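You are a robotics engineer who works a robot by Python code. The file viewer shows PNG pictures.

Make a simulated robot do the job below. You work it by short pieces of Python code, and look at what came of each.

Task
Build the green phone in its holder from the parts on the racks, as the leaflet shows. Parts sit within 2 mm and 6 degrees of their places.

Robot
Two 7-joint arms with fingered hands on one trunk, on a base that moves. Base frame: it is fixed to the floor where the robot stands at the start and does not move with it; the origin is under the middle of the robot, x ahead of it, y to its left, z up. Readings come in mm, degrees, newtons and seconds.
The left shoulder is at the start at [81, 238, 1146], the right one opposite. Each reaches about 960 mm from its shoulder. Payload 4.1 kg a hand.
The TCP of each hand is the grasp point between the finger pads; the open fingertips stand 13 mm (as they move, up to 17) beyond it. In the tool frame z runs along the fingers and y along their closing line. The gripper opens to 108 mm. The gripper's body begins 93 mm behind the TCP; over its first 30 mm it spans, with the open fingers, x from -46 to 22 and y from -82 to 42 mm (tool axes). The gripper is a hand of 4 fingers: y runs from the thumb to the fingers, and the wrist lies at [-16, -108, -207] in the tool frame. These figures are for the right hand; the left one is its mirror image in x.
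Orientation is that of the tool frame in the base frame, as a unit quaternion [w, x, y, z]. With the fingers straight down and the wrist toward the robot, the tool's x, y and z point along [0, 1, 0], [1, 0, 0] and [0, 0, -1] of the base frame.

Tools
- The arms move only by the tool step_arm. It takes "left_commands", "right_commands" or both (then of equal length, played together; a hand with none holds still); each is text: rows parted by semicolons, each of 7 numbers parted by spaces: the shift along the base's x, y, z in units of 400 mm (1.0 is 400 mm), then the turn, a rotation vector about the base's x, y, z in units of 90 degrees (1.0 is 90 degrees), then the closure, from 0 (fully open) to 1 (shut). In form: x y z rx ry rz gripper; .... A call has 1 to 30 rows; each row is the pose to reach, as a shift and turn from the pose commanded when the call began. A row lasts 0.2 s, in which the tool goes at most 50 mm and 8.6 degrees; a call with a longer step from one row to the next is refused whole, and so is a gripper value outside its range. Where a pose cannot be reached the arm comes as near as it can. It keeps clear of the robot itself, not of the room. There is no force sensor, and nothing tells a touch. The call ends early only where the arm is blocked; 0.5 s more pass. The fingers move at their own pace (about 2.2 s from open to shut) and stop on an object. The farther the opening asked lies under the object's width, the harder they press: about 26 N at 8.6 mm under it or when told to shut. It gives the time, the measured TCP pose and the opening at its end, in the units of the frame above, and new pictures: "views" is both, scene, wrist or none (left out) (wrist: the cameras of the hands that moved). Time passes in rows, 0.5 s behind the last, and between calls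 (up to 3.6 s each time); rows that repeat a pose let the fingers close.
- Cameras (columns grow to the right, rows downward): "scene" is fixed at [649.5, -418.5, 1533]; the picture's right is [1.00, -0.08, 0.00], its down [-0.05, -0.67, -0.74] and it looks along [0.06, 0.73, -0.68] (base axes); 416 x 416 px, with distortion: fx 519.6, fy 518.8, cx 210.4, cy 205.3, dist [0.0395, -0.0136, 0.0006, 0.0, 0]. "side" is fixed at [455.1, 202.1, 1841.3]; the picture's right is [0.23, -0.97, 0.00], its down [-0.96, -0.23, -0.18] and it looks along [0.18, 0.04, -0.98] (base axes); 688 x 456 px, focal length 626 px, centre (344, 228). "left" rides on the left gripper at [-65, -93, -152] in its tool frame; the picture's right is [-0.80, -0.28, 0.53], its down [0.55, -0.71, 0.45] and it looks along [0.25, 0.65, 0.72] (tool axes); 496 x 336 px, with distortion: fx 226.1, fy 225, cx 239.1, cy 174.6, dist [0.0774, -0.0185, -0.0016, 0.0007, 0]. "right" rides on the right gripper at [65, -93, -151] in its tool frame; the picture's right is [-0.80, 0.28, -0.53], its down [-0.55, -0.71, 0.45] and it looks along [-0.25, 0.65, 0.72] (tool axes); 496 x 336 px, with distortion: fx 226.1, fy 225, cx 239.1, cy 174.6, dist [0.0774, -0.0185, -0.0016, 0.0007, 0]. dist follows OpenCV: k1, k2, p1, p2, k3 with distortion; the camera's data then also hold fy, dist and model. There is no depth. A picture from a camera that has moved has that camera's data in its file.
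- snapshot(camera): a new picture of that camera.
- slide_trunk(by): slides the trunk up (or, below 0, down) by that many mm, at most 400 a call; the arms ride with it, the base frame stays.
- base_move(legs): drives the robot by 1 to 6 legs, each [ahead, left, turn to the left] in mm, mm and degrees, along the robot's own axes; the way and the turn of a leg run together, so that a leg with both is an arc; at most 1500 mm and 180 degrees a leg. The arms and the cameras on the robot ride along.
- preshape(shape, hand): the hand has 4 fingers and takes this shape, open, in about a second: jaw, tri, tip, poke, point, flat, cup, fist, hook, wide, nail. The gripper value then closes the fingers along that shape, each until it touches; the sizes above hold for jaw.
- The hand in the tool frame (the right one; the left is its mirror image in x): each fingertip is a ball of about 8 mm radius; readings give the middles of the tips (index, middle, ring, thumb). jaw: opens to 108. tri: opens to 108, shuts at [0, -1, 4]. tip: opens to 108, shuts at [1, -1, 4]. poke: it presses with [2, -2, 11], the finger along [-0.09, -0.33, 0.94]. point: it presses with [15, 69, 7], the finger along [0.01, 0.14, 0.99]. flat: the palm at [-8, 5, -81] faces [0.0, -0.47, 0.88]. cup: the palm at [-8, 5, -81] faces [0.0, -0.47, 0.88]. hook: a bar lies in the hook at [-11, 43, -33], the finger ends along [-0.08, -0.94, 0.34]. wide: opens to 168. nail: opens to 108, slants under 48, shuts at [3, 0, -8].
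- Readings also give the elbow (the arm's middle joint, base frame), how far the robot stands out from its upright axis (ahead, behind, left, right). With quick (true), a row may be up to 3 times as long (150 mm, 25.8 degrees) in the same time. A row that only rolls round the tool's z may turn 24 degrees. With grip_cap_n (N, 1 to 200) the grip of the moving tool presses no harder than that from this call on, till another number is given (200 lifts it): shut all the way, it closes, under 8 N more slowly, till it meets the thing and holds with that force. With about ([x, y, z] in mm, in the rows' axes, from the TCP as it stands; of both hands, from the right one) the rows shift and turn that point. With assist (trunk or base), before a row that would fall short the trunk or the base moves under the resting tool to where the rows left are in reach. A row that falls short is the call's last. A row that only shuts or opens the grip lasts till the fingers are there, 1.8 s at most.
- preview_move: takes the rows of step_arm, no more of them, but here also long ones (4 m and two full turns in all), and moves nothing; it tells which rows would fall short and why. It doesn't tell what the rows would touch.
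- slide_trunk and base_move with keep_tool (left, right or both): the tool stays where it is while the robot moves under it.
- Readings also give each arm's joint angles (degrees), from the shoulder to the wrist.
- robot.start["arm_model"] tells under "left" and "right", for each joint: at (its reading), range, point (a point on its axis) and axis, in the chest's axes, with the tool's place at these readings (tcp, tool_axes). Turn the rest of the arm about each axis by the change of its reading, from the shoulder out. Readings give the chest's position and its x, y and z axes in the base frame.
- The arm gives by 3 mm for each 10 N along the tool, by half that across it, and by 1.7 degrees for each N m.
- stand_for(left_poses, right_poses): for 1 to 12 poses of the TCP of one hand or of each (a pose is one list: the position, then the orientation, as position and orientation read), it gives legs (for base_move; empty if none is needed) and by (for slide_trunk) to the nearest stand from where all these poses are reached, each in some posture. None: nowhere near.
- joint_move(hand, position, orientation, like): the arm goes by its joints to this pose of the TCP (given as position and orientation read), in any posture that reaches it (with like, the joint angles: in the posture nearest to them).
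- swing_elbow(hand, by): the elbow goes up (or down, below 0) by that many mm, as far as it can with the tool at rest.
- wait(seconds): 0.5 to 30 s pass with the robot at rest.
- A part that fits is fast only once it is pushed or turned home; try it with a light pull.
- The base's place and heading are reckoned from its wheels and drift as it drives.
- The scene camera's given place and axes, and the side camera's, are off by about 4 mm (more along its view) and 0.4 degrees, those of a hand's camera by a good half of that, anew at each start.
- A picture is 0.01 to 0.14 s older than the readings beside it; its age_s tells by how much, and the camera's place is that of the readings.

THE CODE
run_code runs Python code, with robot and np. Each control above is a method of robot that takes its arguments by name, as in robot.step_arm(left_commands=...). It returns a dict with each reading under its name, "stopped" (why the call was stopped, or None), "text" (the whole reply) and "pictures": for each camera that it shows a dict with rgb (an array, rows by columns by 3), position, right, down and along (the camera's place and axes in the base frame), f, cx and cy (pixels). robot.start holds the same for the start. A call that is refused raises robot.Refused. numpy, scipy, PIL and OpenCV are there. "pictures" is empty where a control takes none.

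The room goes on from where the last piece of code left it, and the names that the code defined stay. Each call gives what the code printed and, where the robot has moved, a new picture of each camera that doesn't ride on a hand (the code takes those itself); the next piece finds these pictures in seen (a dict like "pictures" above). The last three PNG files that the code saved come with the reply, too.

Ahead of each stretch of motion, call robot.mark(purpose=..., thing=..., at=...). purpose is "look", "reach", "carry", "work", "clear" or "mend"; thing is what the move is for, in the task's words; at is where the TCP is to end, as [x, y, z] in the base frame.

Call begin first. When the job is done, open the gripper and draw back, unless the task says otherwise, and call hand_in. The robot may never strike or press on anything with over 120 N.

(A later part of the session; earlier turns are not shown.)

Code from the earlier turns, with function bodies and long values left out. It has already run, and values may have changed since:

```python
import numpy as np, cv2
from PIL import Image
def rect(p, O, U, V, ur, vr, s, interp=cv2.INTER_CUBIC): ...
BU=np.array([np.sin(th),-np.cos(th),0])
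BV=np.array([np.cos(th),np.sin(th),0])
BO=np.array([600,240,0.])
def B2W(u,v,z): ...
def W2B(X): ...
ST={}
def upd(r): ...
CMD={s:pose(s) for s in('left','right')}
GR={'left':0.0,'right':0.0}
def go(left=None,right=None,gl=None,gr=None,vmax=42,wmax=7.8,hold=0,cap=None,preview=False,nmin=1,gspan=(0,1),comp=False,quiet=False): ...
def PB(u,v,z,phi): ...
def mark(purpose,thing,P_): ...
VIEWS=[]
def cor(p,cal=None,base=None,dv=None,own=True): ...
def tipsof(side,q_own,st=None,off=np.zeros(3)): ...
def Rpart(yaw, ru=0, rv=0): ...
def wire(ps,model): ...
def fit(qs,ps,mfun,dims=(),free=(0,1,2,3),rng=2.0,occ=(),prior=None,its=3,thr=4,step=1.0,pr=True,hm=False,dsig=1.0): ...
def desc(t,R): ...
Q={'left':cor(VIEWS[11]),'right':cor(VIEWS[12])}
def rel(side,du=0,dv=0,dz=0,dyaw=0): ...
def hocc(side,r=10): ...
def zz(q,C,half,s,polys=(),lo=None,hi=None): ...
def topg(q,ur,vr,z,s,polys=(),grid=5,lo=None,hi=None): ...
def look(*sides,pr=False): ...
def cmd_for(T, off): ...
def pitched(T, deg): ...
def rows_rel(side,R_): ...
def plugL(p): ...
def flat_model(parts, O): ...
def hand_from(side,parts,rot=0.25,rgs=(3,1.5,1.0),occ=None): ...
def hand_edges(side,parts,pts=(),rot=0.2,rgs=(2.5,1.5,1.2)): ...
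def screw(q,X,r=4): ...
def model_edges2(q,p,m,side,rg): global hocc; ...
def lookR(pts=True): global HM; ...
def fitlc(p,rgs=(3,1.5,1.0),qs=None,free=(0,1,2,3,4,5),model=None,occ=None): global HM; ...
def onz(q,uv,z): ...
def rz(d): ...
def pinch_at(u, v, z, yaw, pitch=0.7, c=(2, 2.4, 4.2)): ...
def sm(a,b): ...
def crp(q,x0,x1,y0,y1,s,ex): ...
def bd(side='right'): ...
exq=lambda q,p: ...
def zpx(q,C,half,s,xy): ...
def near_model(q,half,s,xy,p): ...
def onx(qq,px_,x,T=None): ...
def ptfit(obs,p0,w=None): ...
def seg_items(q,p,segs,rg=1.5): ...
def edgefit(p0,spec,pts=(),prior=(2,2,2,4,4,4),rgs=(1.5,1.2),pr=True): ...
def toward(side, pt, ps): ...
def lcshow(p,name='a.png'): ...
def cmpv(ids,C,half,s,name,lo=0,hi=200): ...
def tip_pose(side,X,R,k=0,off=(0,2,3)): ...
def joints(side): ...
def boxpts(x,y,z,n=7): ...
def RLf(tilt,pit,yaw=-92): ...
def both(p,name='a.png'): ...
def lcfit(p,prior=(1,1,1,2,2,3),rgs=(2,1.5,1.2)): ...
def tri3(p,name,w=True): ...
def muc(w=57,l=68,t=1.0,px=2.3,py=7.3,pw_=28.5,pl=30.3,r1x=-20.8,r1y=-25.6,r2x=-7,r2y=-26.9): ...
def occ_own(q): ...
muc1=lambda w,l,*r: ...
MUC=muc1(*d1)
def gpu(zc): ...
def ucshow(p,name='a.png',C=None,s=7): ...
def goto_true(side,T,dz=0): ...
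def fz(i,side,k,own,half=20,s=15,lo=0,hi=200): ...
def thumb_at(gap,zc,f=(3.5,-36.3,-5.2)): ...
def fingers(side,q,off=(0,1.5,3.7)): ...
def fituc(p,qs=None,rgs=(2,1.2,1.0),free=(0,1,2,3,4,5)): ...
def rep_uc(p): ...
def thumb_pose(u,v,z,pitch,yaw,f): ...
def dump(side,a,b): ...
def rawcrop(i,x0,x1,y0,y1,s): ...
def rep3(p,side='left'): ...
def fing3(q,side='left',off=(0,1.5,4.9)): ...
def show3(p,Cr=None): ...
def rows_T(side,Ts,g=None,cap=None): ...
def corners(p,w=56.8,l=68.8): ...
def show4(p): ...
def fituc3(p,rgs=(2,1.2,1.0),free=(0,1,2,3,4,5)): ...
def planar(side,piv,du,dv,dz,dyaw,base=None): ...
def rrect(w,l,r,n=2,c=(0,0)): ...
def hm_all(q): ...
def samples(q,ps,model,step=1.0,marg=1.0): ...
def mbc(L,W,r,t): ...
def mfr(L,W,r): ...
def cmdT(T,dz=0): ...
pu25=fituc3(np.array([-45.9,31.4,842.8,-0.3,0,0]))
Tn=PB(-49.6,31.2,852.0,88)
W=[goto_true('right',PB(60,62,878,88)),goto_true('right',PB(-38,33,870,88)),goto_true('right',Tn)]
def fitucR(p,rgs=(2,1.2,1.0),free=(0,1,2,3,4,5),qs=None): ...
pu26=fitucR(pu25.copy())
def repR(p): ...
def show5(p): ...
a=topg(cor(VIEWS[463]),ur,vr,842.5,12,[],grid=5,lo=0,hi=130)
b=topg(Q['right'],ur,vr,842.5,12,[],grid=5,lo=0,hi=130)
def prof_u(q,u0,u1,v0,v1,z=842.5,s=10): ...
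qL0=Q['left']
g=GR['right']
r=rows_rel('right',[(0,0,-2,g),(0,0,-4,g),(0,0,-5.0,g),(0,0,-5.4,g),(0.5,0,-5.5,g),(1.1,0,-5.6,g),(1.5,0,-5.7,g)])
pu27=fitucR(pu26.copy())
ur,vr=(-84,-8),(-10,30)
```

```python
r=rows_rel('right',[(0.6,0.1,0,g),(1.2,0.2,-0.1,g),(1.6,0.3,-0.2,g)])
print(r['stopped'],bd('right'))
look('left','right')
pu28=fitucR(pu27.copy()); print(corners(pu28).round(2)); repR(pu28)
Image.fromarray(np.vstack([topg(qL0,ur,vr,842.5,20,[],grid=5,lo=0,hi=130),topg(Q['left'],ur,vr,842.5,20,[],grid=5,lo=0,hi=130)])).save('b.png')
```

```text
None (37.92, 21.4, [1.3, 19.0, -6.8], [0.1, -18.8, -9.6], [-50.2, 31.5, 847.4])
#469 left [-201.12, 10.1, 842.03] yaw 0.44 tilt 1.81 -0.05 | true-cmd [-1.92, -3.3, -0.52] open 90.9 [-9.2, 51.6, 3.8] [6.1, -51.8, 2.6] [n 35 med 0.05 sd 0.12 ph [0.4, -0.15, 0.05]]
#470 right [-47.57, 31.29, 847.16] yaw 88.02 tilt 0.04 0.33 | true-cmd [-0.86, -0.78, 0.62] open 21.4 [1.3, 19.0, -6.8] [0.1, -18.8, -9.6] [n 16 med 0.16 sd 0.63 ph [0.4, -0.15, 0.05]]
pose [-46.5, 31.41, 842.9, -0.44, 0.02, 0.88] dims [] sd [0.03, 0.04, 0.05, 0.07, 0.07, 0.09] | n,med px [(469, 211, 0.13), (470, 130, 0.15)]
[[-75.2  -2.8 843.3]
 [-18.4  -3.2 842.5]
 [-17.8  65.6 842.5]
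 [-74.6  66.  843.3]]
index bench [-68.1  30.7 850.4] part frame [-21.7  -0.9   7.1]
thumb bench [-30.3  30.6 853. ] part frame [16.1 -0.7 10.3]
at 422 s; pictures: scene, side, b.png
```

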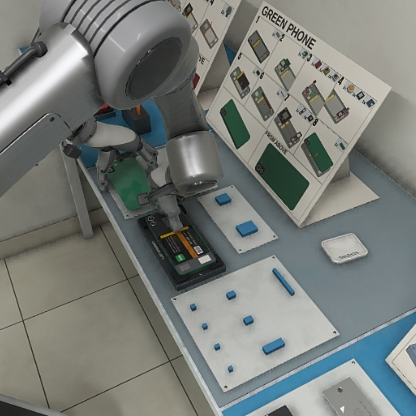

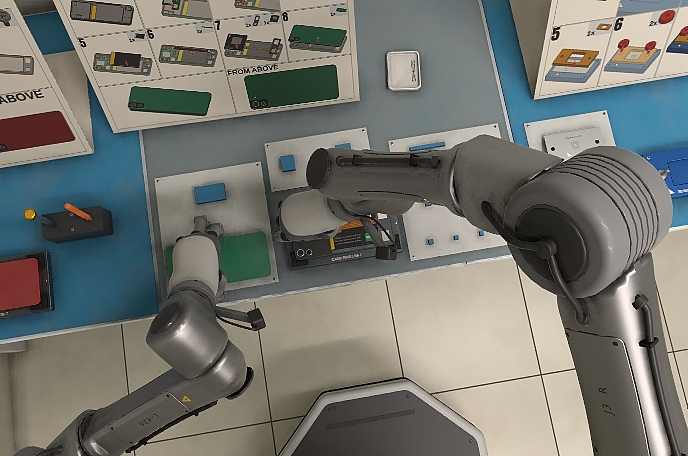

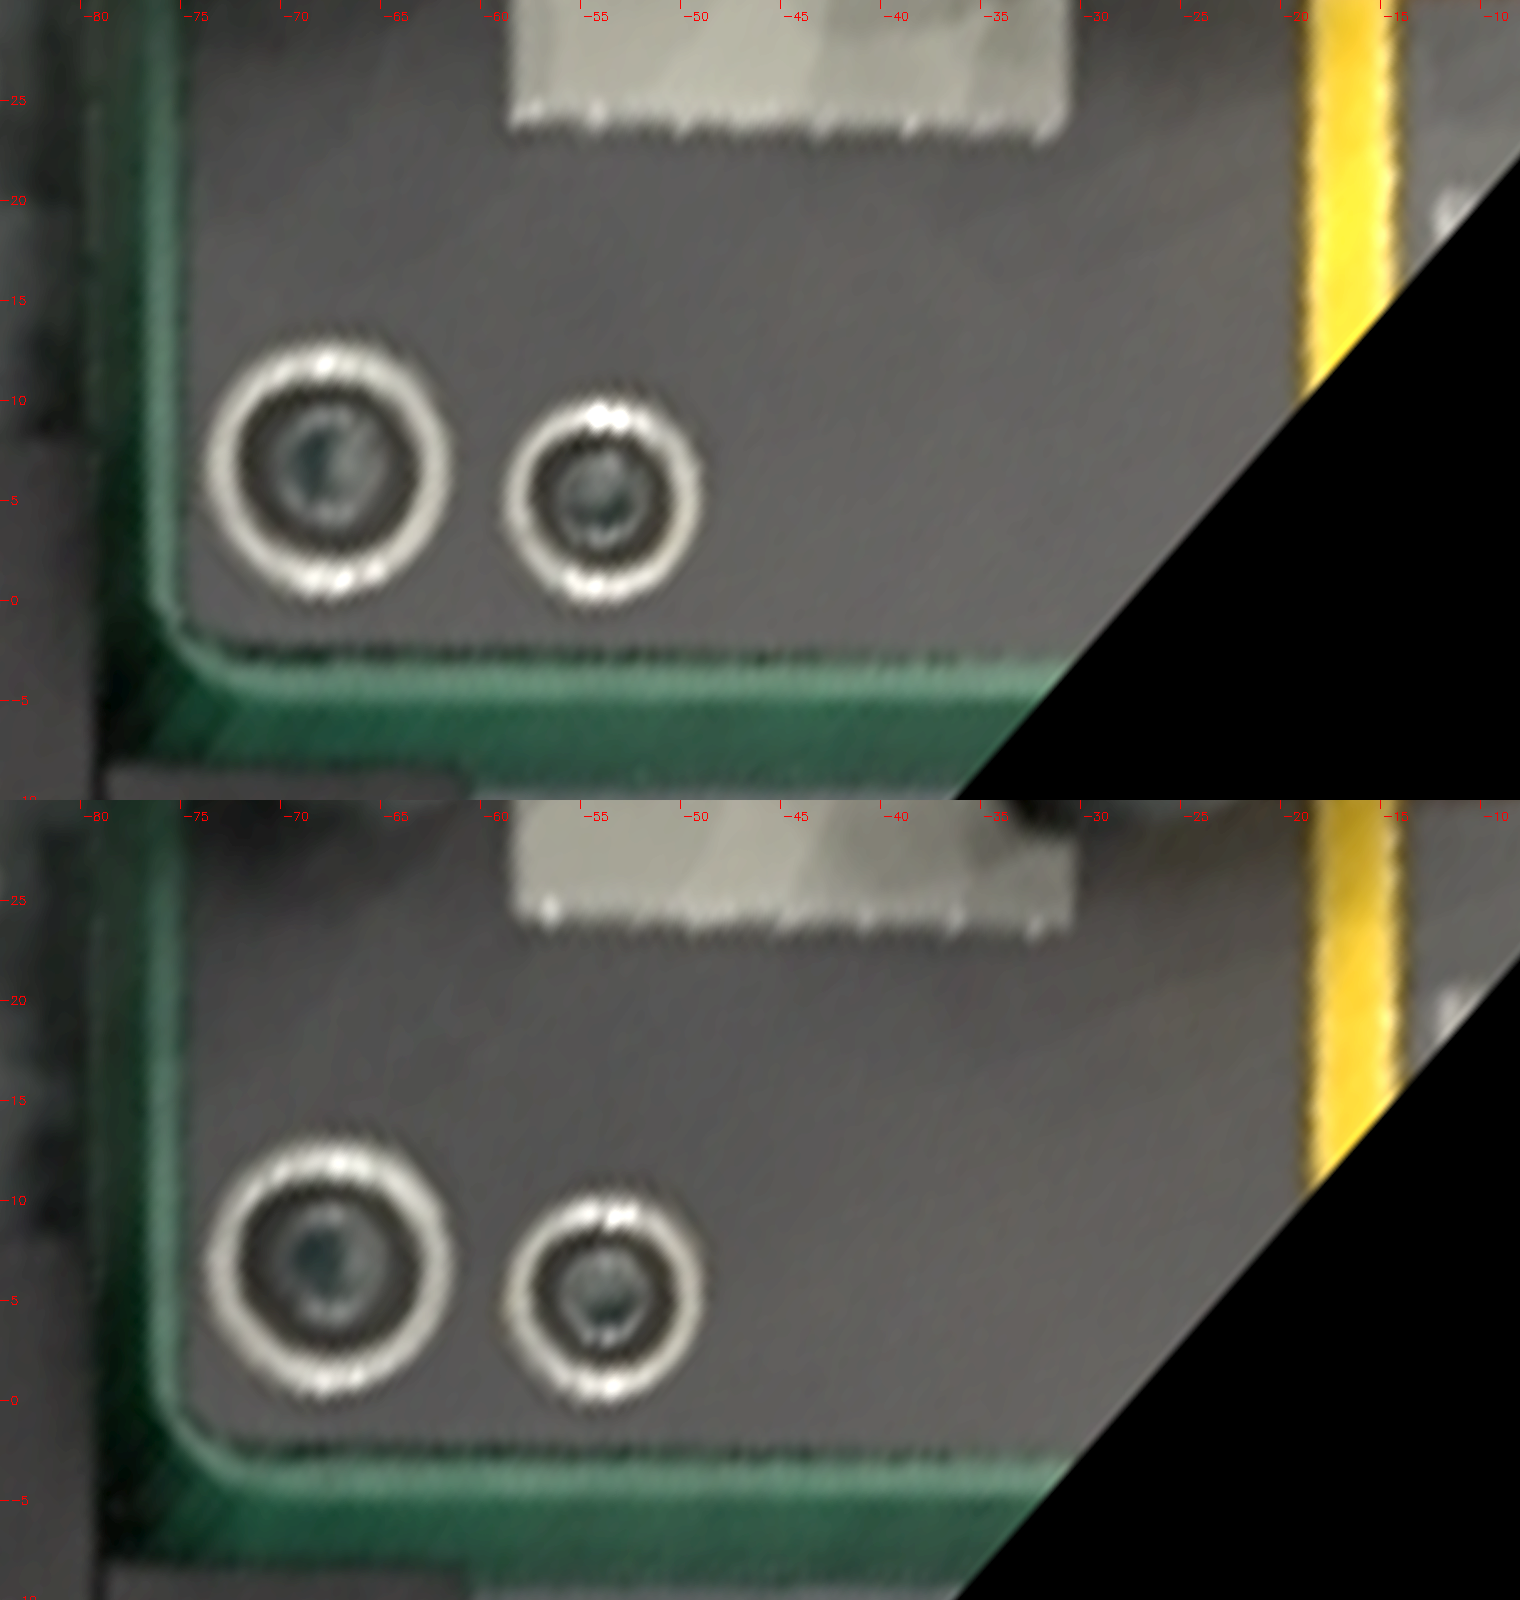

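```python
r=rows_rel('right',[(0.6,0,0,g),(1.2,0,0,g),(1.6,0,0,g)])
print(r['stopped'],bd('right'))
look('left','right')
pu29=fitucR(pu28.copy()); print(corners(pu29).round(2)); repR(pu29)
Image.fromarray(np.vstack([topg(qL0,ur,vr,842.5,20,[],grid=5,lo=0,hi=130),topg(Q['left'],ur,vr,842.5,20,[],grid=5,lo=0,hi=130)])).save('b.png')
Cn=B2W(-64,30,846)
Image.fromarray(np.hstack([zz(cor(VIEWS[i]),Cn,(30,26),10,[],lo=10,hi=130) for i in (467,469,Q['left']['id'])])).save('a.png')
```

```text
None (37.92, 21.0, [1.3, 19.0, -6.8], [0.1, -18.8, -9.6], [-48.5, 31.0, 848.4])
#471 left [-201.08, 10.36, 841.61] yaw 0.44 tilt 1.85 -0.08 | true-cmd [-1.88, -3.04, -0.94] open 90.9 [-9.2, 51.6, 3.8] [6.1, -51.8, 2.6] [n 34 med 0.07 sd 0.19 ph [0.4, -0.15, 0.05]]
#472 right [-46.59, 31.41, 847.57] yaw 88.04 tilt -0.04 0.33 | true-cmd [-1.48, -0.66, 1.03] open 21.0 [1.3, 19.0, -6.8] [0.1, -18.8, -9.6] [n 16 med 0.10 sd 0.62 ph [0.4, -0.15, 0.05]]
pose [-46.45, 31.54, 842.68, -0.44, 0.18, 0.83] dims [] sd [0.03, 0.04, 0.05, 0.07, 0.07, 0.09] | n,med px [(471, 215, 0.12), (472, 140, 0.19)]
[[-75.1  -2.6 843. ]
 [-18.3  -3.1 842.2]
 [-17.8  65.7 842.4]
 [-74.6  66.2 843.2]]
index bench [-67.1  30.8 850.8] part frame [-20.8  -0.9   7.8]
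thumb bench [-29.3  30.7 853.4] part frame [17.  -0.7 10.9]
at 422 s; pictures: scene, side, b.png, a.png
```

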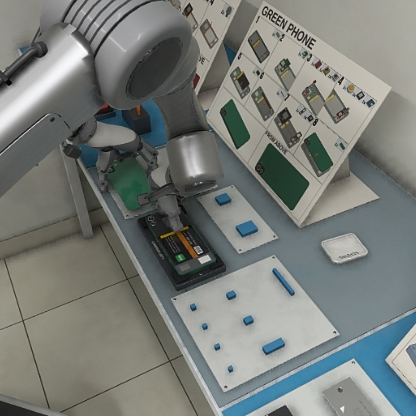

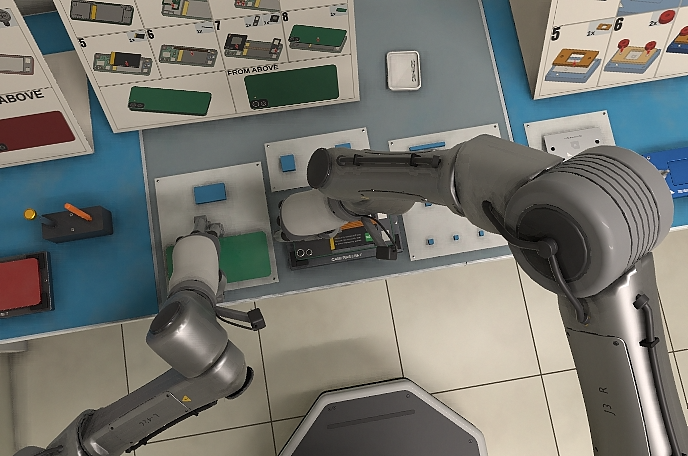

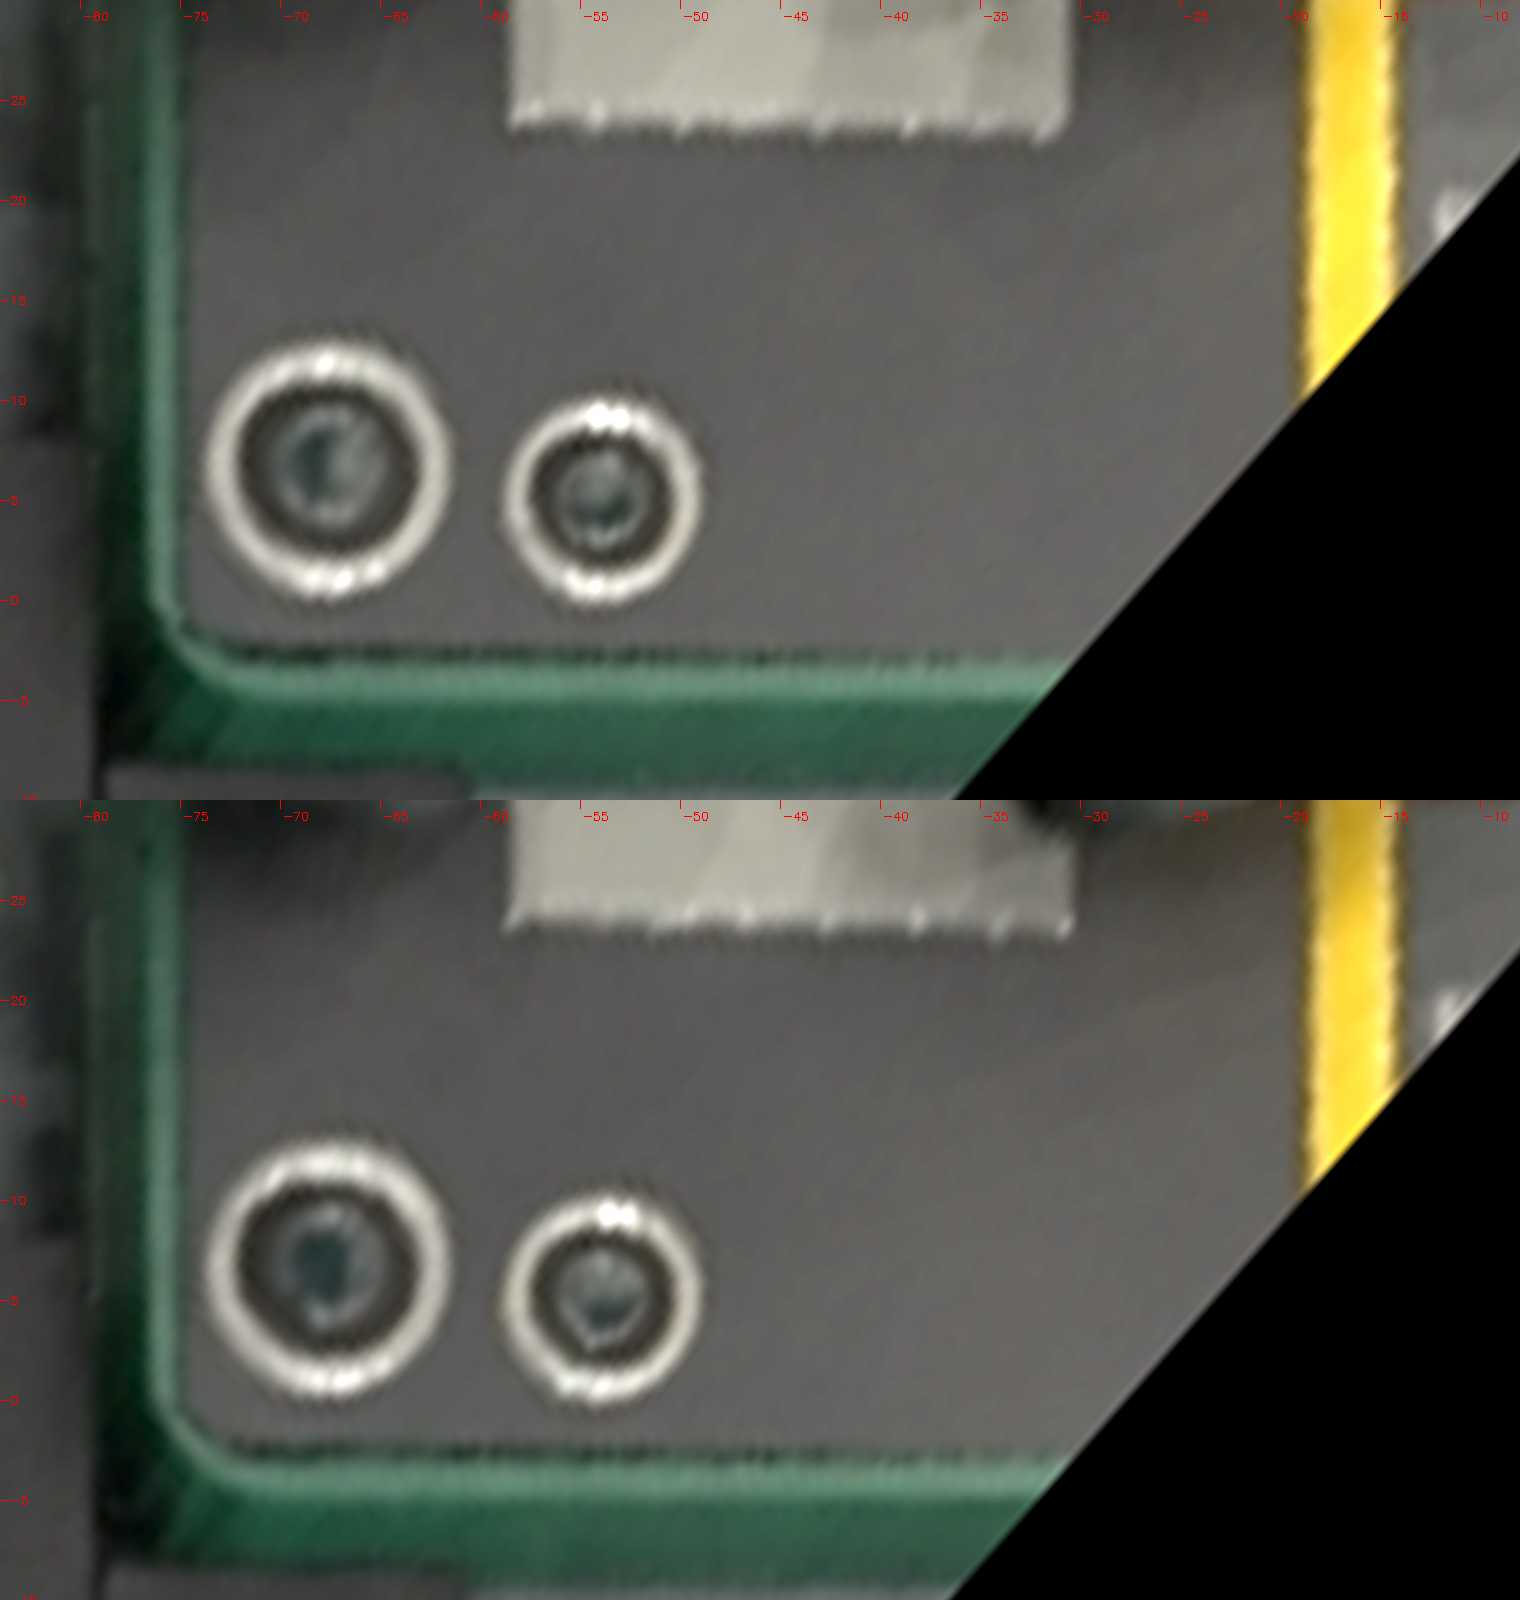

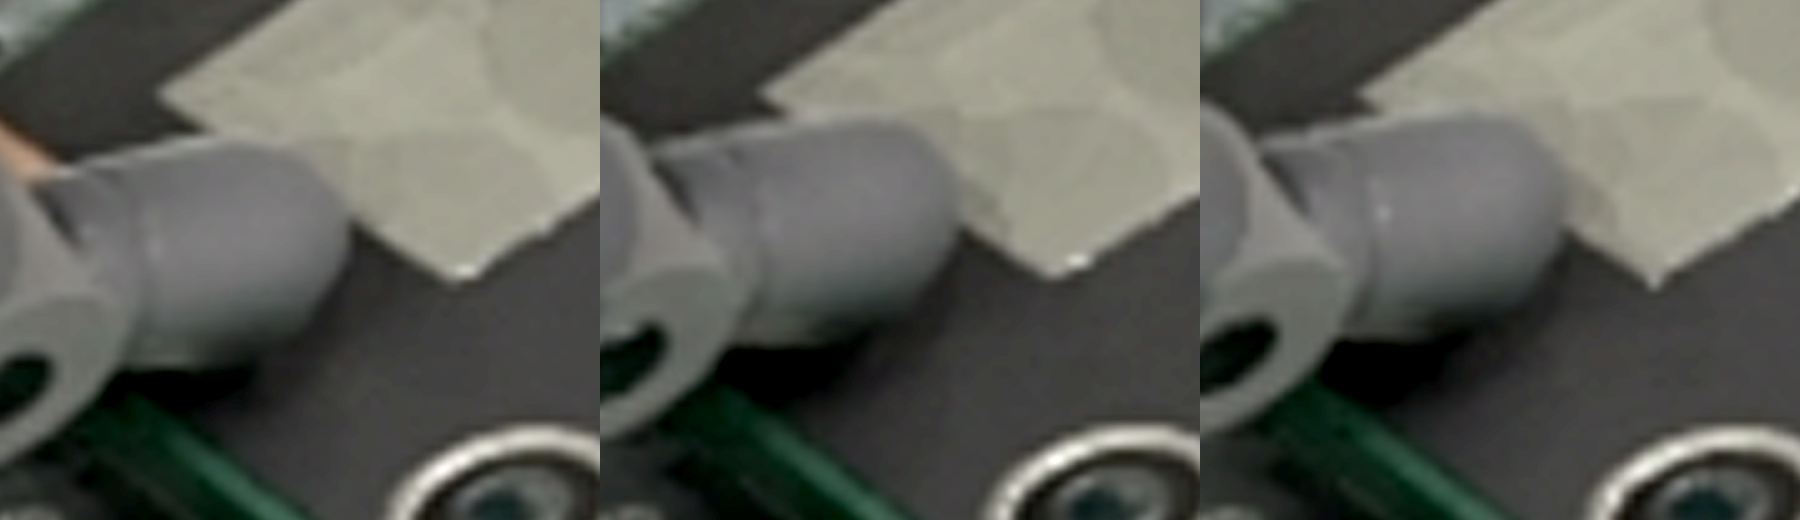

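```python
r=rows_rel('right',[(0,0,-1,g),(0,0,-2,g),(0,0,-2.3,g),(0.7,0,-2.3,g),(1.3,0,-2.3,g),(1.6,0,-2.3,g)])
print(r['stopped'],bd('right'))
look('left','right')
pu30=fitucR(pu29.copy()); print(corners(pu30).round(2)); repR(pu30)
Image.fromarray(np.vstack([topg(qL0,ur,vr,842.5,20,[],grid=5,lo=0,hi=130),topg(Q['left'],ur,vr,842.5,20,[],grid=5,lo=0,hi=130)])).save('b.png')
Image.fromarray(np.hstack([zz(cor(VIEWS[i]),Cn,(30,26),10,[],lo=10,hi=130) for i in (469,471,Q['left']['id'])])).save('a.png')
```

```text
None (37.67, 22.4, [2.1, 18.8, -8.5], [0.1, -18.8, -9.6], [-47.2, 30.8, 847.0])
#473 left [-201.07, 10.12, 842.07] yaw 0.43 tilt 1.79 -0.06 | true-cmd [-1.87, -3.28, -0.48] open 90.9 [-9.2, 51.6, 3.8] [6.1, -51.8, 2.6] [n 37 med 0.06 sd 0.13 ph [0.4, -0.15, 0.05]]
#474 right [-43.98, 30.69, 846.85] yaw 88.03 tilt -0.16 0.36 | true-cmd [-0.46, -1.38, 2.6] open 22.4 [2.1, 18.8, -8.5] [0.1, -18.8, -9.6] [n 19 med 0.10 sd 0.32 ph [0.4, -0.15, 0.05]]
pose [-46.08, 31.68, 842.43, -0.45, 0.03, 0.66] dims [] sd [0.03, 0.04, 0.05, 0.07, 0.08, 0.1] | n,med px [(473, 203, 0.13), (474, 132, 0.26)]
[[-74.7  -2.5 842.8]
 [-17.9  -2.9 842.1]
 [-17.4  65.8 842.1]
 [-74.2  66.3 842.8]]
index bench [-64.3  29.3 851.8] part frame [-18.3  -2.5   9.1]
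thumb bench [-26.7  30.  852.6] part frame [19.3 -1.5 10.4]
at 424 s; pictures: scene, side, b.png, a.png
```

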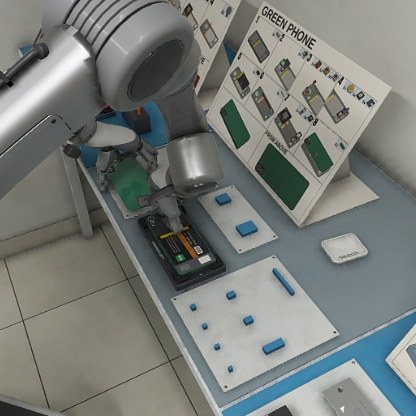

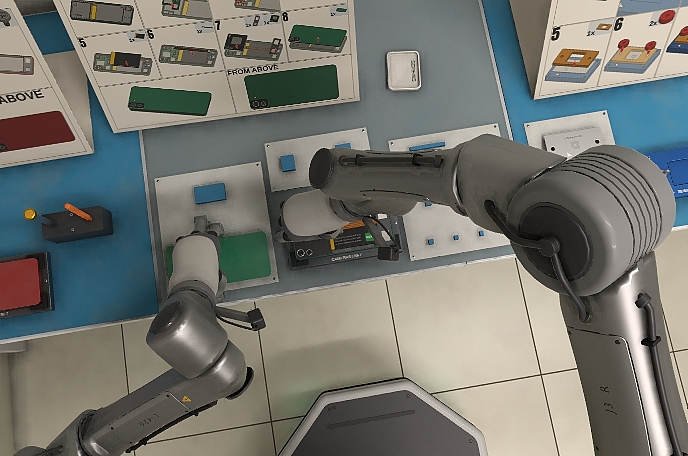

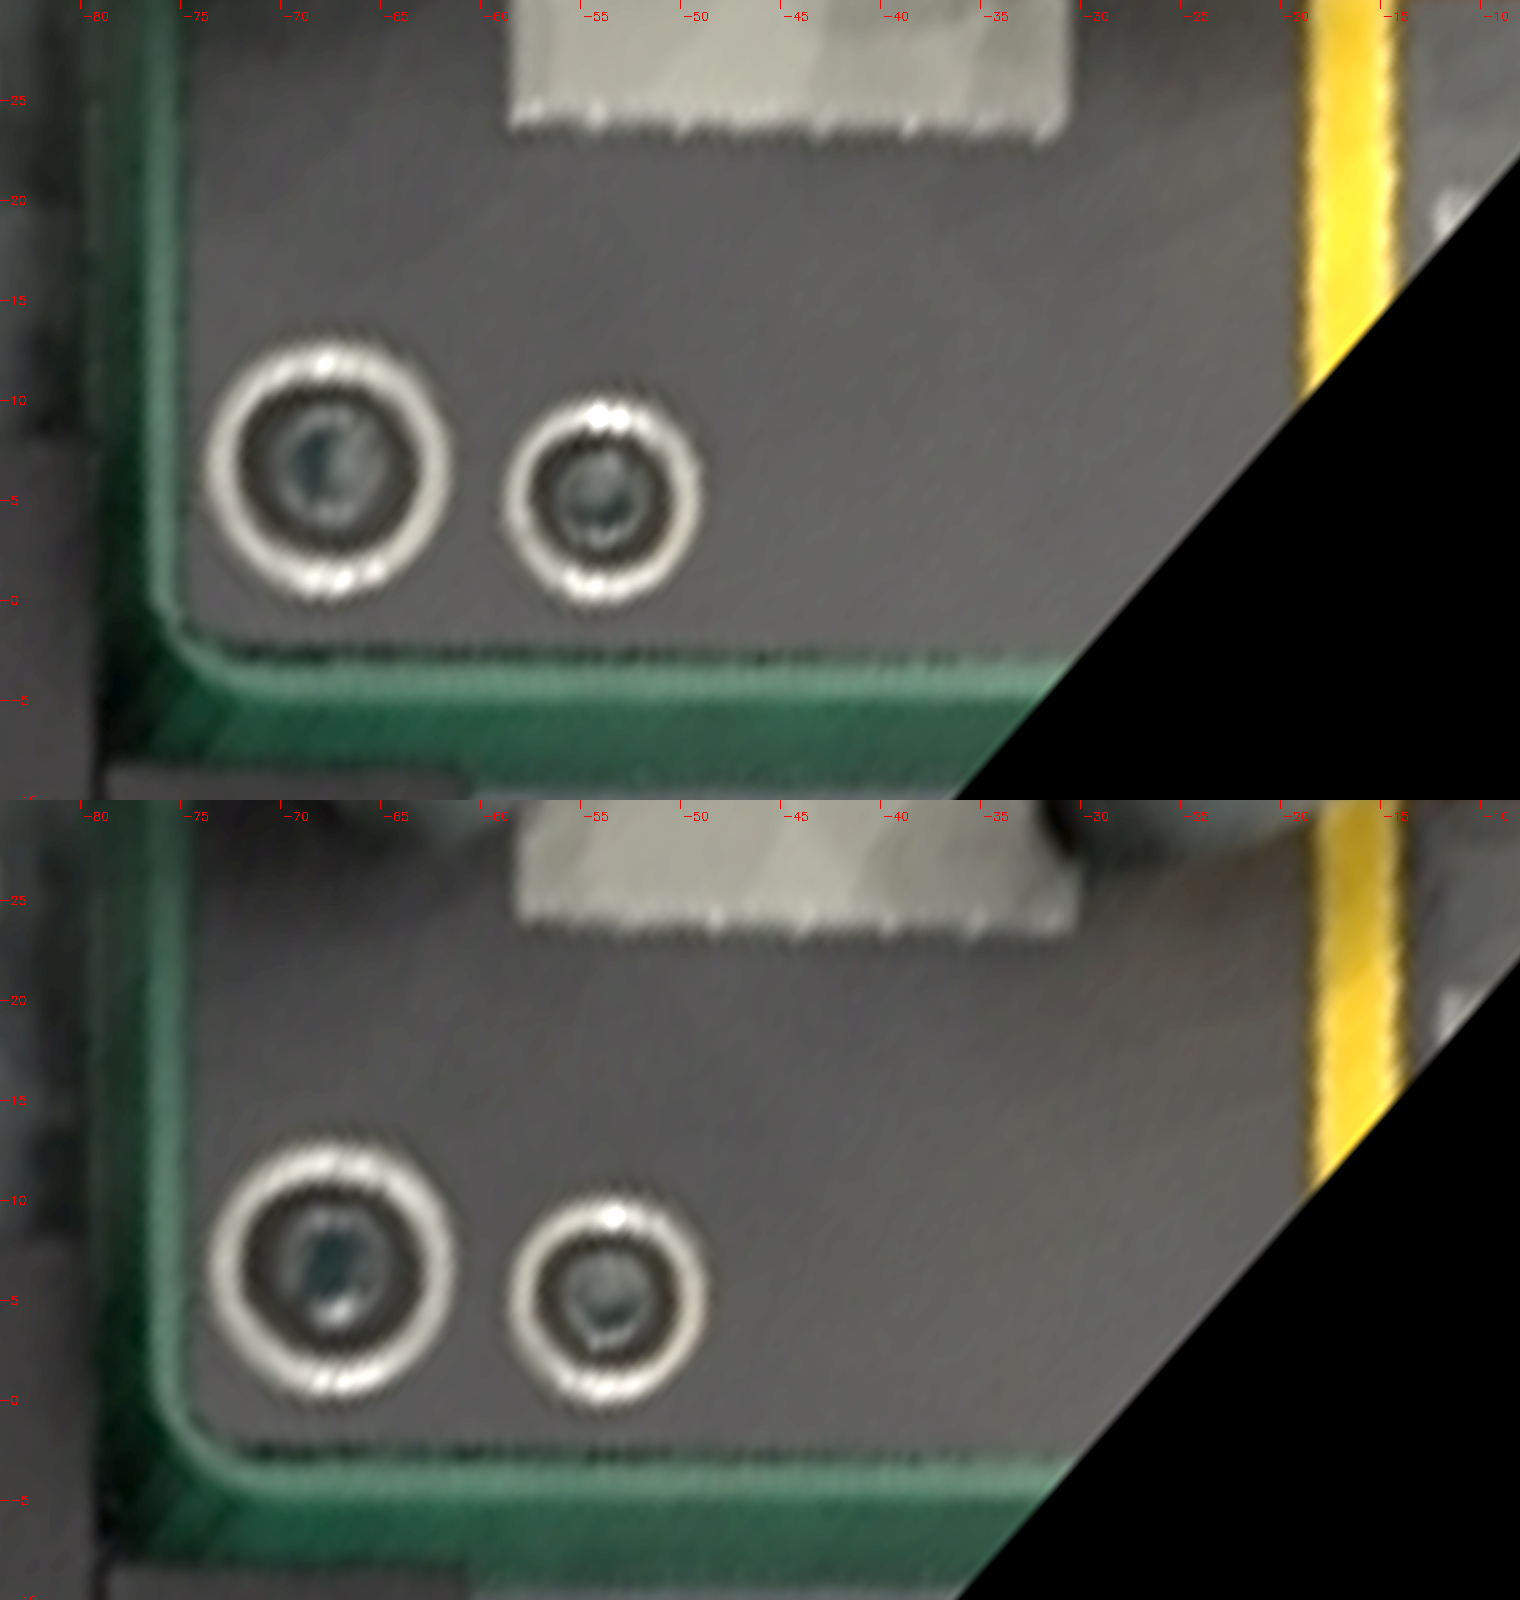

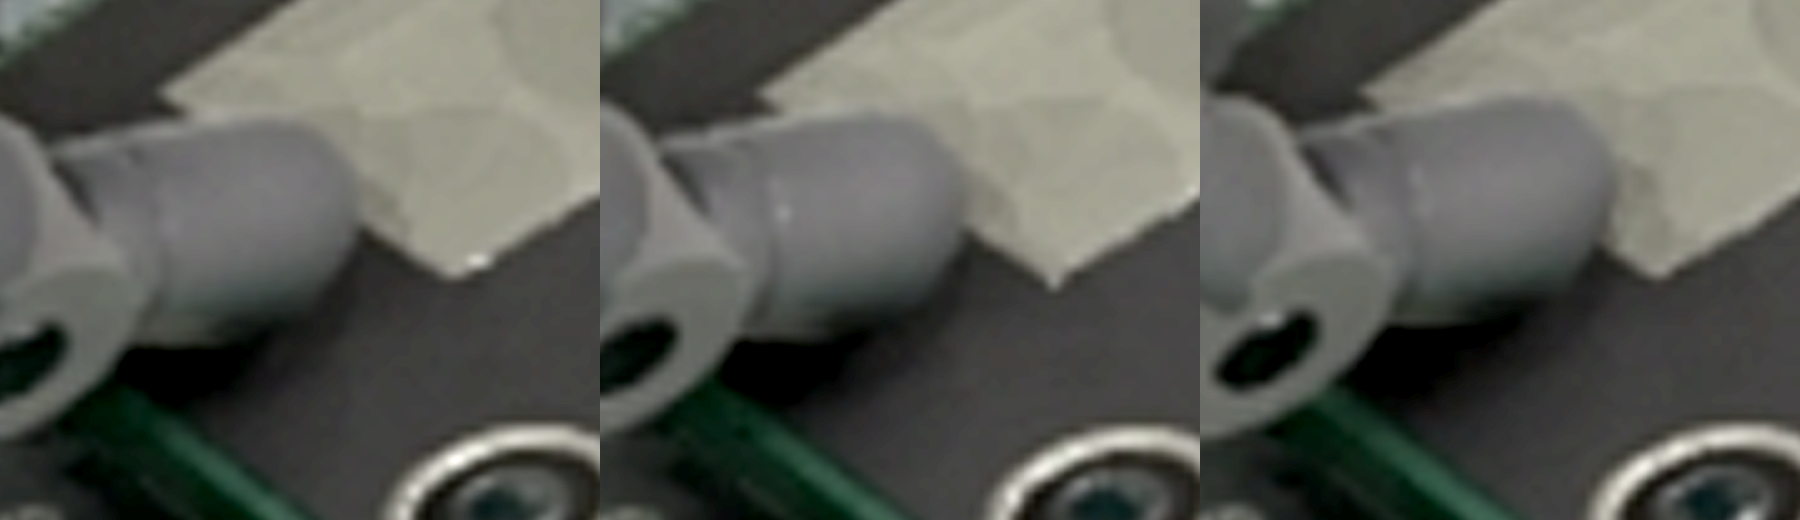

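```python
Rpt=pitched(PB(0,0,0,88),10)[1]
def pt_pose(u,v,z,f=(15,70.5,3.7),R=None):
    R=Rpt if R is None else R
    return (B2W(u,v,z)-R@np.array(f,float),R)
Tq=pt_pose(-63,31.5,868); print(desc(*Tq))
mark('mend','upper black cover',pt_pose(-63,31.5,850))
c=goto_true('right',Tq); c=(cmd_for(Tq,(0.6,-0.8,0.4))[0],c[1])
W=[rel('right',0,0,8),rel('right',8,3,16),c]
go(right=W,preview=True)
r=go(right=W,vmax=30,quiet=True); print(r['stopped'])
r=upd(robot.preshape(shape='point',hand='right')); GR['right']=0
look('left','right'); print(ST['right_fingertips'])
tp=tipsof('right',Q['right'],off=np.array([0,1.5,3.7])); print(W2B(tp[0]).round(1),W2B(tp[3]).round(1))
Image.fromarray(np.hstack([Q['left']['rgb'],Q['right']['rgb']])).resize((1984,672),Image.BICUBIC).save('b.png')
```

```text
[7.55, 44.05, 859.4] yaw 88.00 tilt 0.35 9.99
5 rows every row is in reach
right fingertips at the last pose, as now bent (base frame): [[634.0, 268.0, 870.0], [654.0, 244.0, 908.0], [673.0, 245.0, 917.0], [649.0, 234.0, 865.0]]
None
#475 left [-201.05, 9.96, 841.06] yaw 0.45 tilt 1.92 -0.05 | true-cmd [-1.85, -3.44, -1.49] open 90.9 [-9.2, 51.6, 3.8] [6.1, -51.8, 2.6] [n 39 med 0.07 sd 0.18 ph [0.4, -0.15, 0.05]]
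#476 right [7.23, 44.78, 857.78] yaw 87.98 tilt 0.45 9.68 | true-cmd [0.28, -0.06, -1.22] open 0.0 [14.8, 68.7, -0.7] [10.6, 37.2, -28.9] [n 19 med 0.14 sd 0.66 ph [0.4, -0.15, 0.05]]
[[14.8, 68.7, -0.7], [-10.5, -8.7, -54.8], [-27.7, -11.3, -65.0], [10.6, 37.2, -28.9]]
[-63.   32.4 866.6] [-27.   35.3 889.1]
at 427 s; pictures: scene, side, b.png
```

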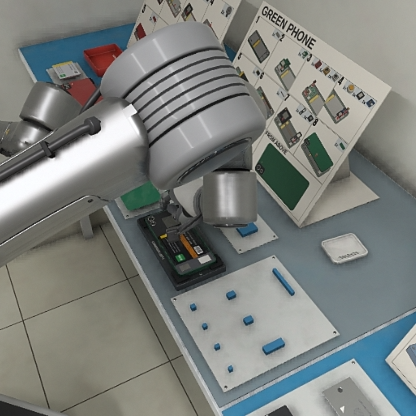

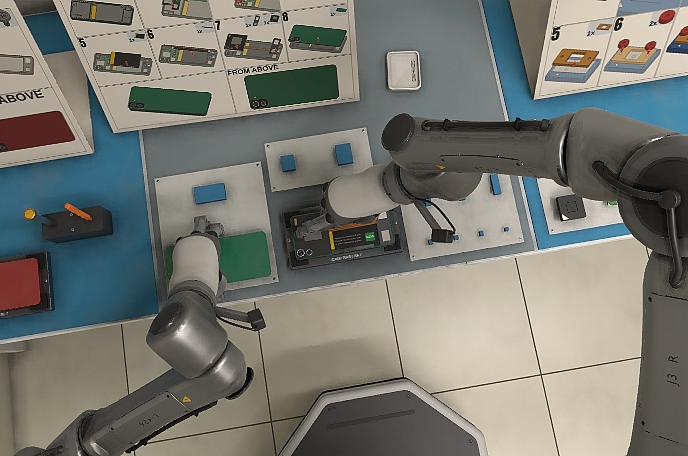

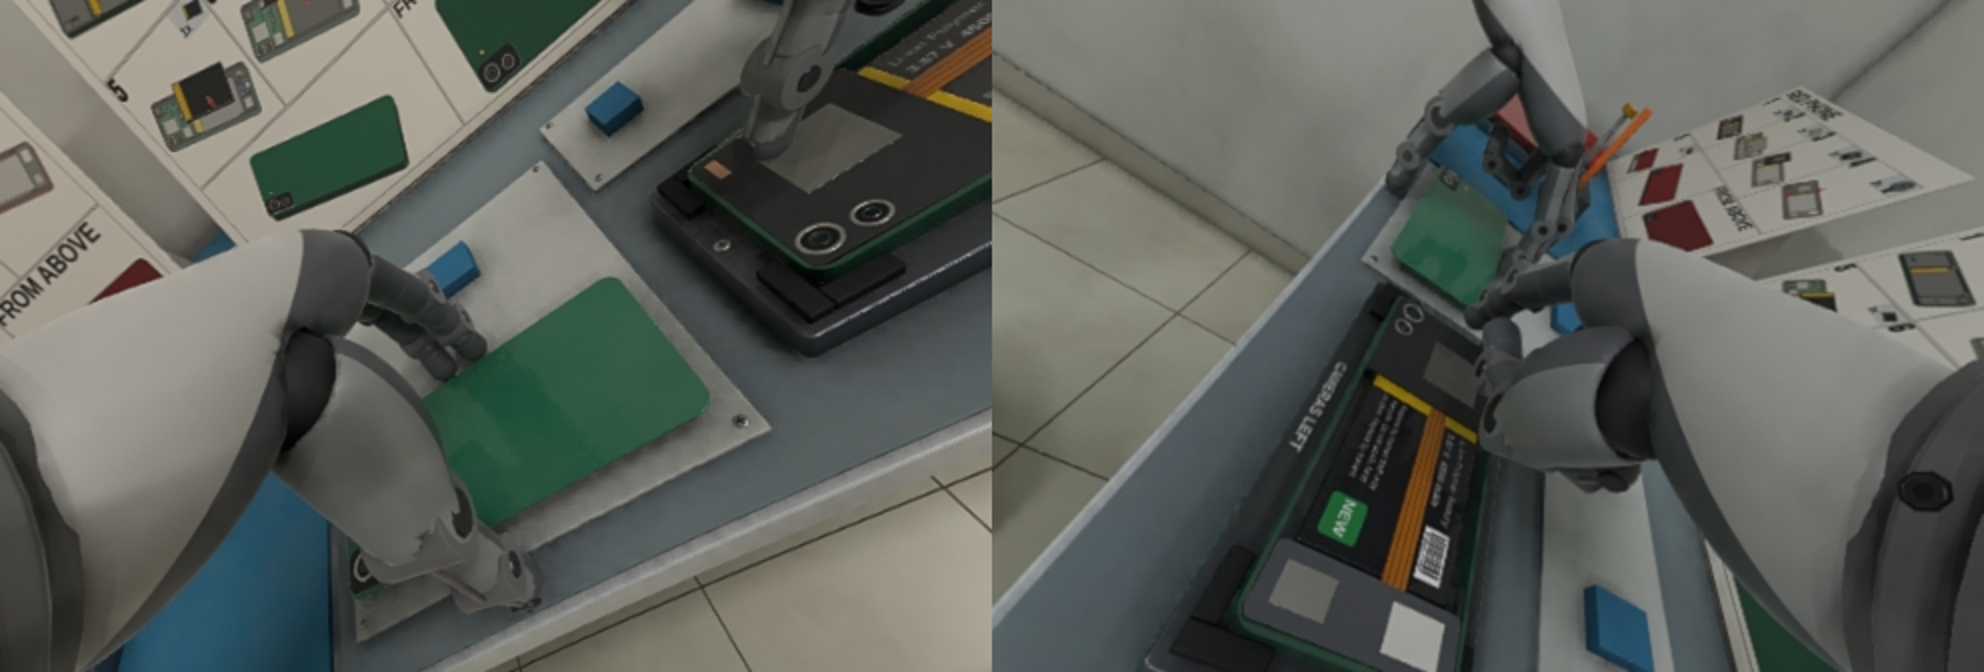

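```python
qL1=Q['left']
g=0
r=rows_rel('right',[(0,-0.3,-4,g),(0,-0.6,-10,g),(0,-0.8,-14.5,g),(0,-0.8,-17,g),(0,-0.8,-18.2,g),(0,-0.8,-18.5,g),(0.5,-0.8,-18.6,g),(1.0,-0.8,-18.7,g),(1.3,-0.8,-18.8,g)])
print(r['stopped'],ST['right_fingertips'][0])
look('left','right')
def occP(): 
    t,R=Q['right']['tool']; T=tipsof('right',Q['right'],off=np.array([0,1.5,3.7]))
    return [(T[0],10),(T[0]+R@[0,-2,-14],12),(T[0]+R@[0,-4,-28],13),(T[0]+R@[0,-8,-45],14),(T[3],12),(T[3]+R@[0,-20,-8],14),(T[3]+R@[0,-40,-20],18)]
def fitucP(p,rgs=(2,1.2,1.0),free=(0,1,2,3,4,5),qs=None):
    for rg in rgs: p,_=fit(qs or [Q['left'],Q['right']],p,lambda:MUC,free=free,rng=rg,hm=True,occ=occP(),pr=(rg==rgs[-1]))
    return p
pu31=fitucP(pu30.copy()); print(corners(pu31).round(2)); repR(pu31)
Image.fromarray(np.vstack([topg(qL1,ur,vr,842.5,20,[],grid=5,lo=0,hi=130),topg(Q['left'],ur,vr,842.5,20,[],grid=5,lo=0,hi=130)])).save('b.png')
```

```text
None [14.9, 69.3, -0.7]
#477 left [-201.25, 9.87, 841.0] yaw 0.46 tilt 1.90 -0.02 | true-cmd [-2.05, -3.53, -1.55] open 90.9 [-9.2, 51.6, 3.8] [6.1, -51.8, 2.6] [n 40 med 0.08 sd 0.18 ph [0.4, -0.15, 0.05]]
#478 right [8.74, 42.63, 838.92] yaw 88.03 tilt 0.52 10.11 | true-cmd [0.49, -1.42, -1.28] open 0.0 [14.9, 69.3, -0.7] [11.0, 35.8, -29.0] [n 19 med 0.11 sd 0.23 ph [0.4, -0.15, 0.05]]
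pose [-46.45, 31.42, 842.58, -0.37, 0.16, 1.26] dims [] sd [0.03, 0.04, 0.05, 0.07, 0.1, 0.07] | n,med px [(477, 224, 0.12), (478, 155, 0.25)]
[[-75.1  -2.8 843.1]
 [-18.3  -3.2 841.9]
 [-17.8  65.6 842. ]
 [-74.6  66.  843.3]]
index bench [-62.   30.2 848.4] part frame [-15.6  -1.3   5.4]
thumb bench [-23.9  32.7 870.3] part frame [21.9  1.5 28.3]
at 429 s; pictures: scene, side, b.png
```

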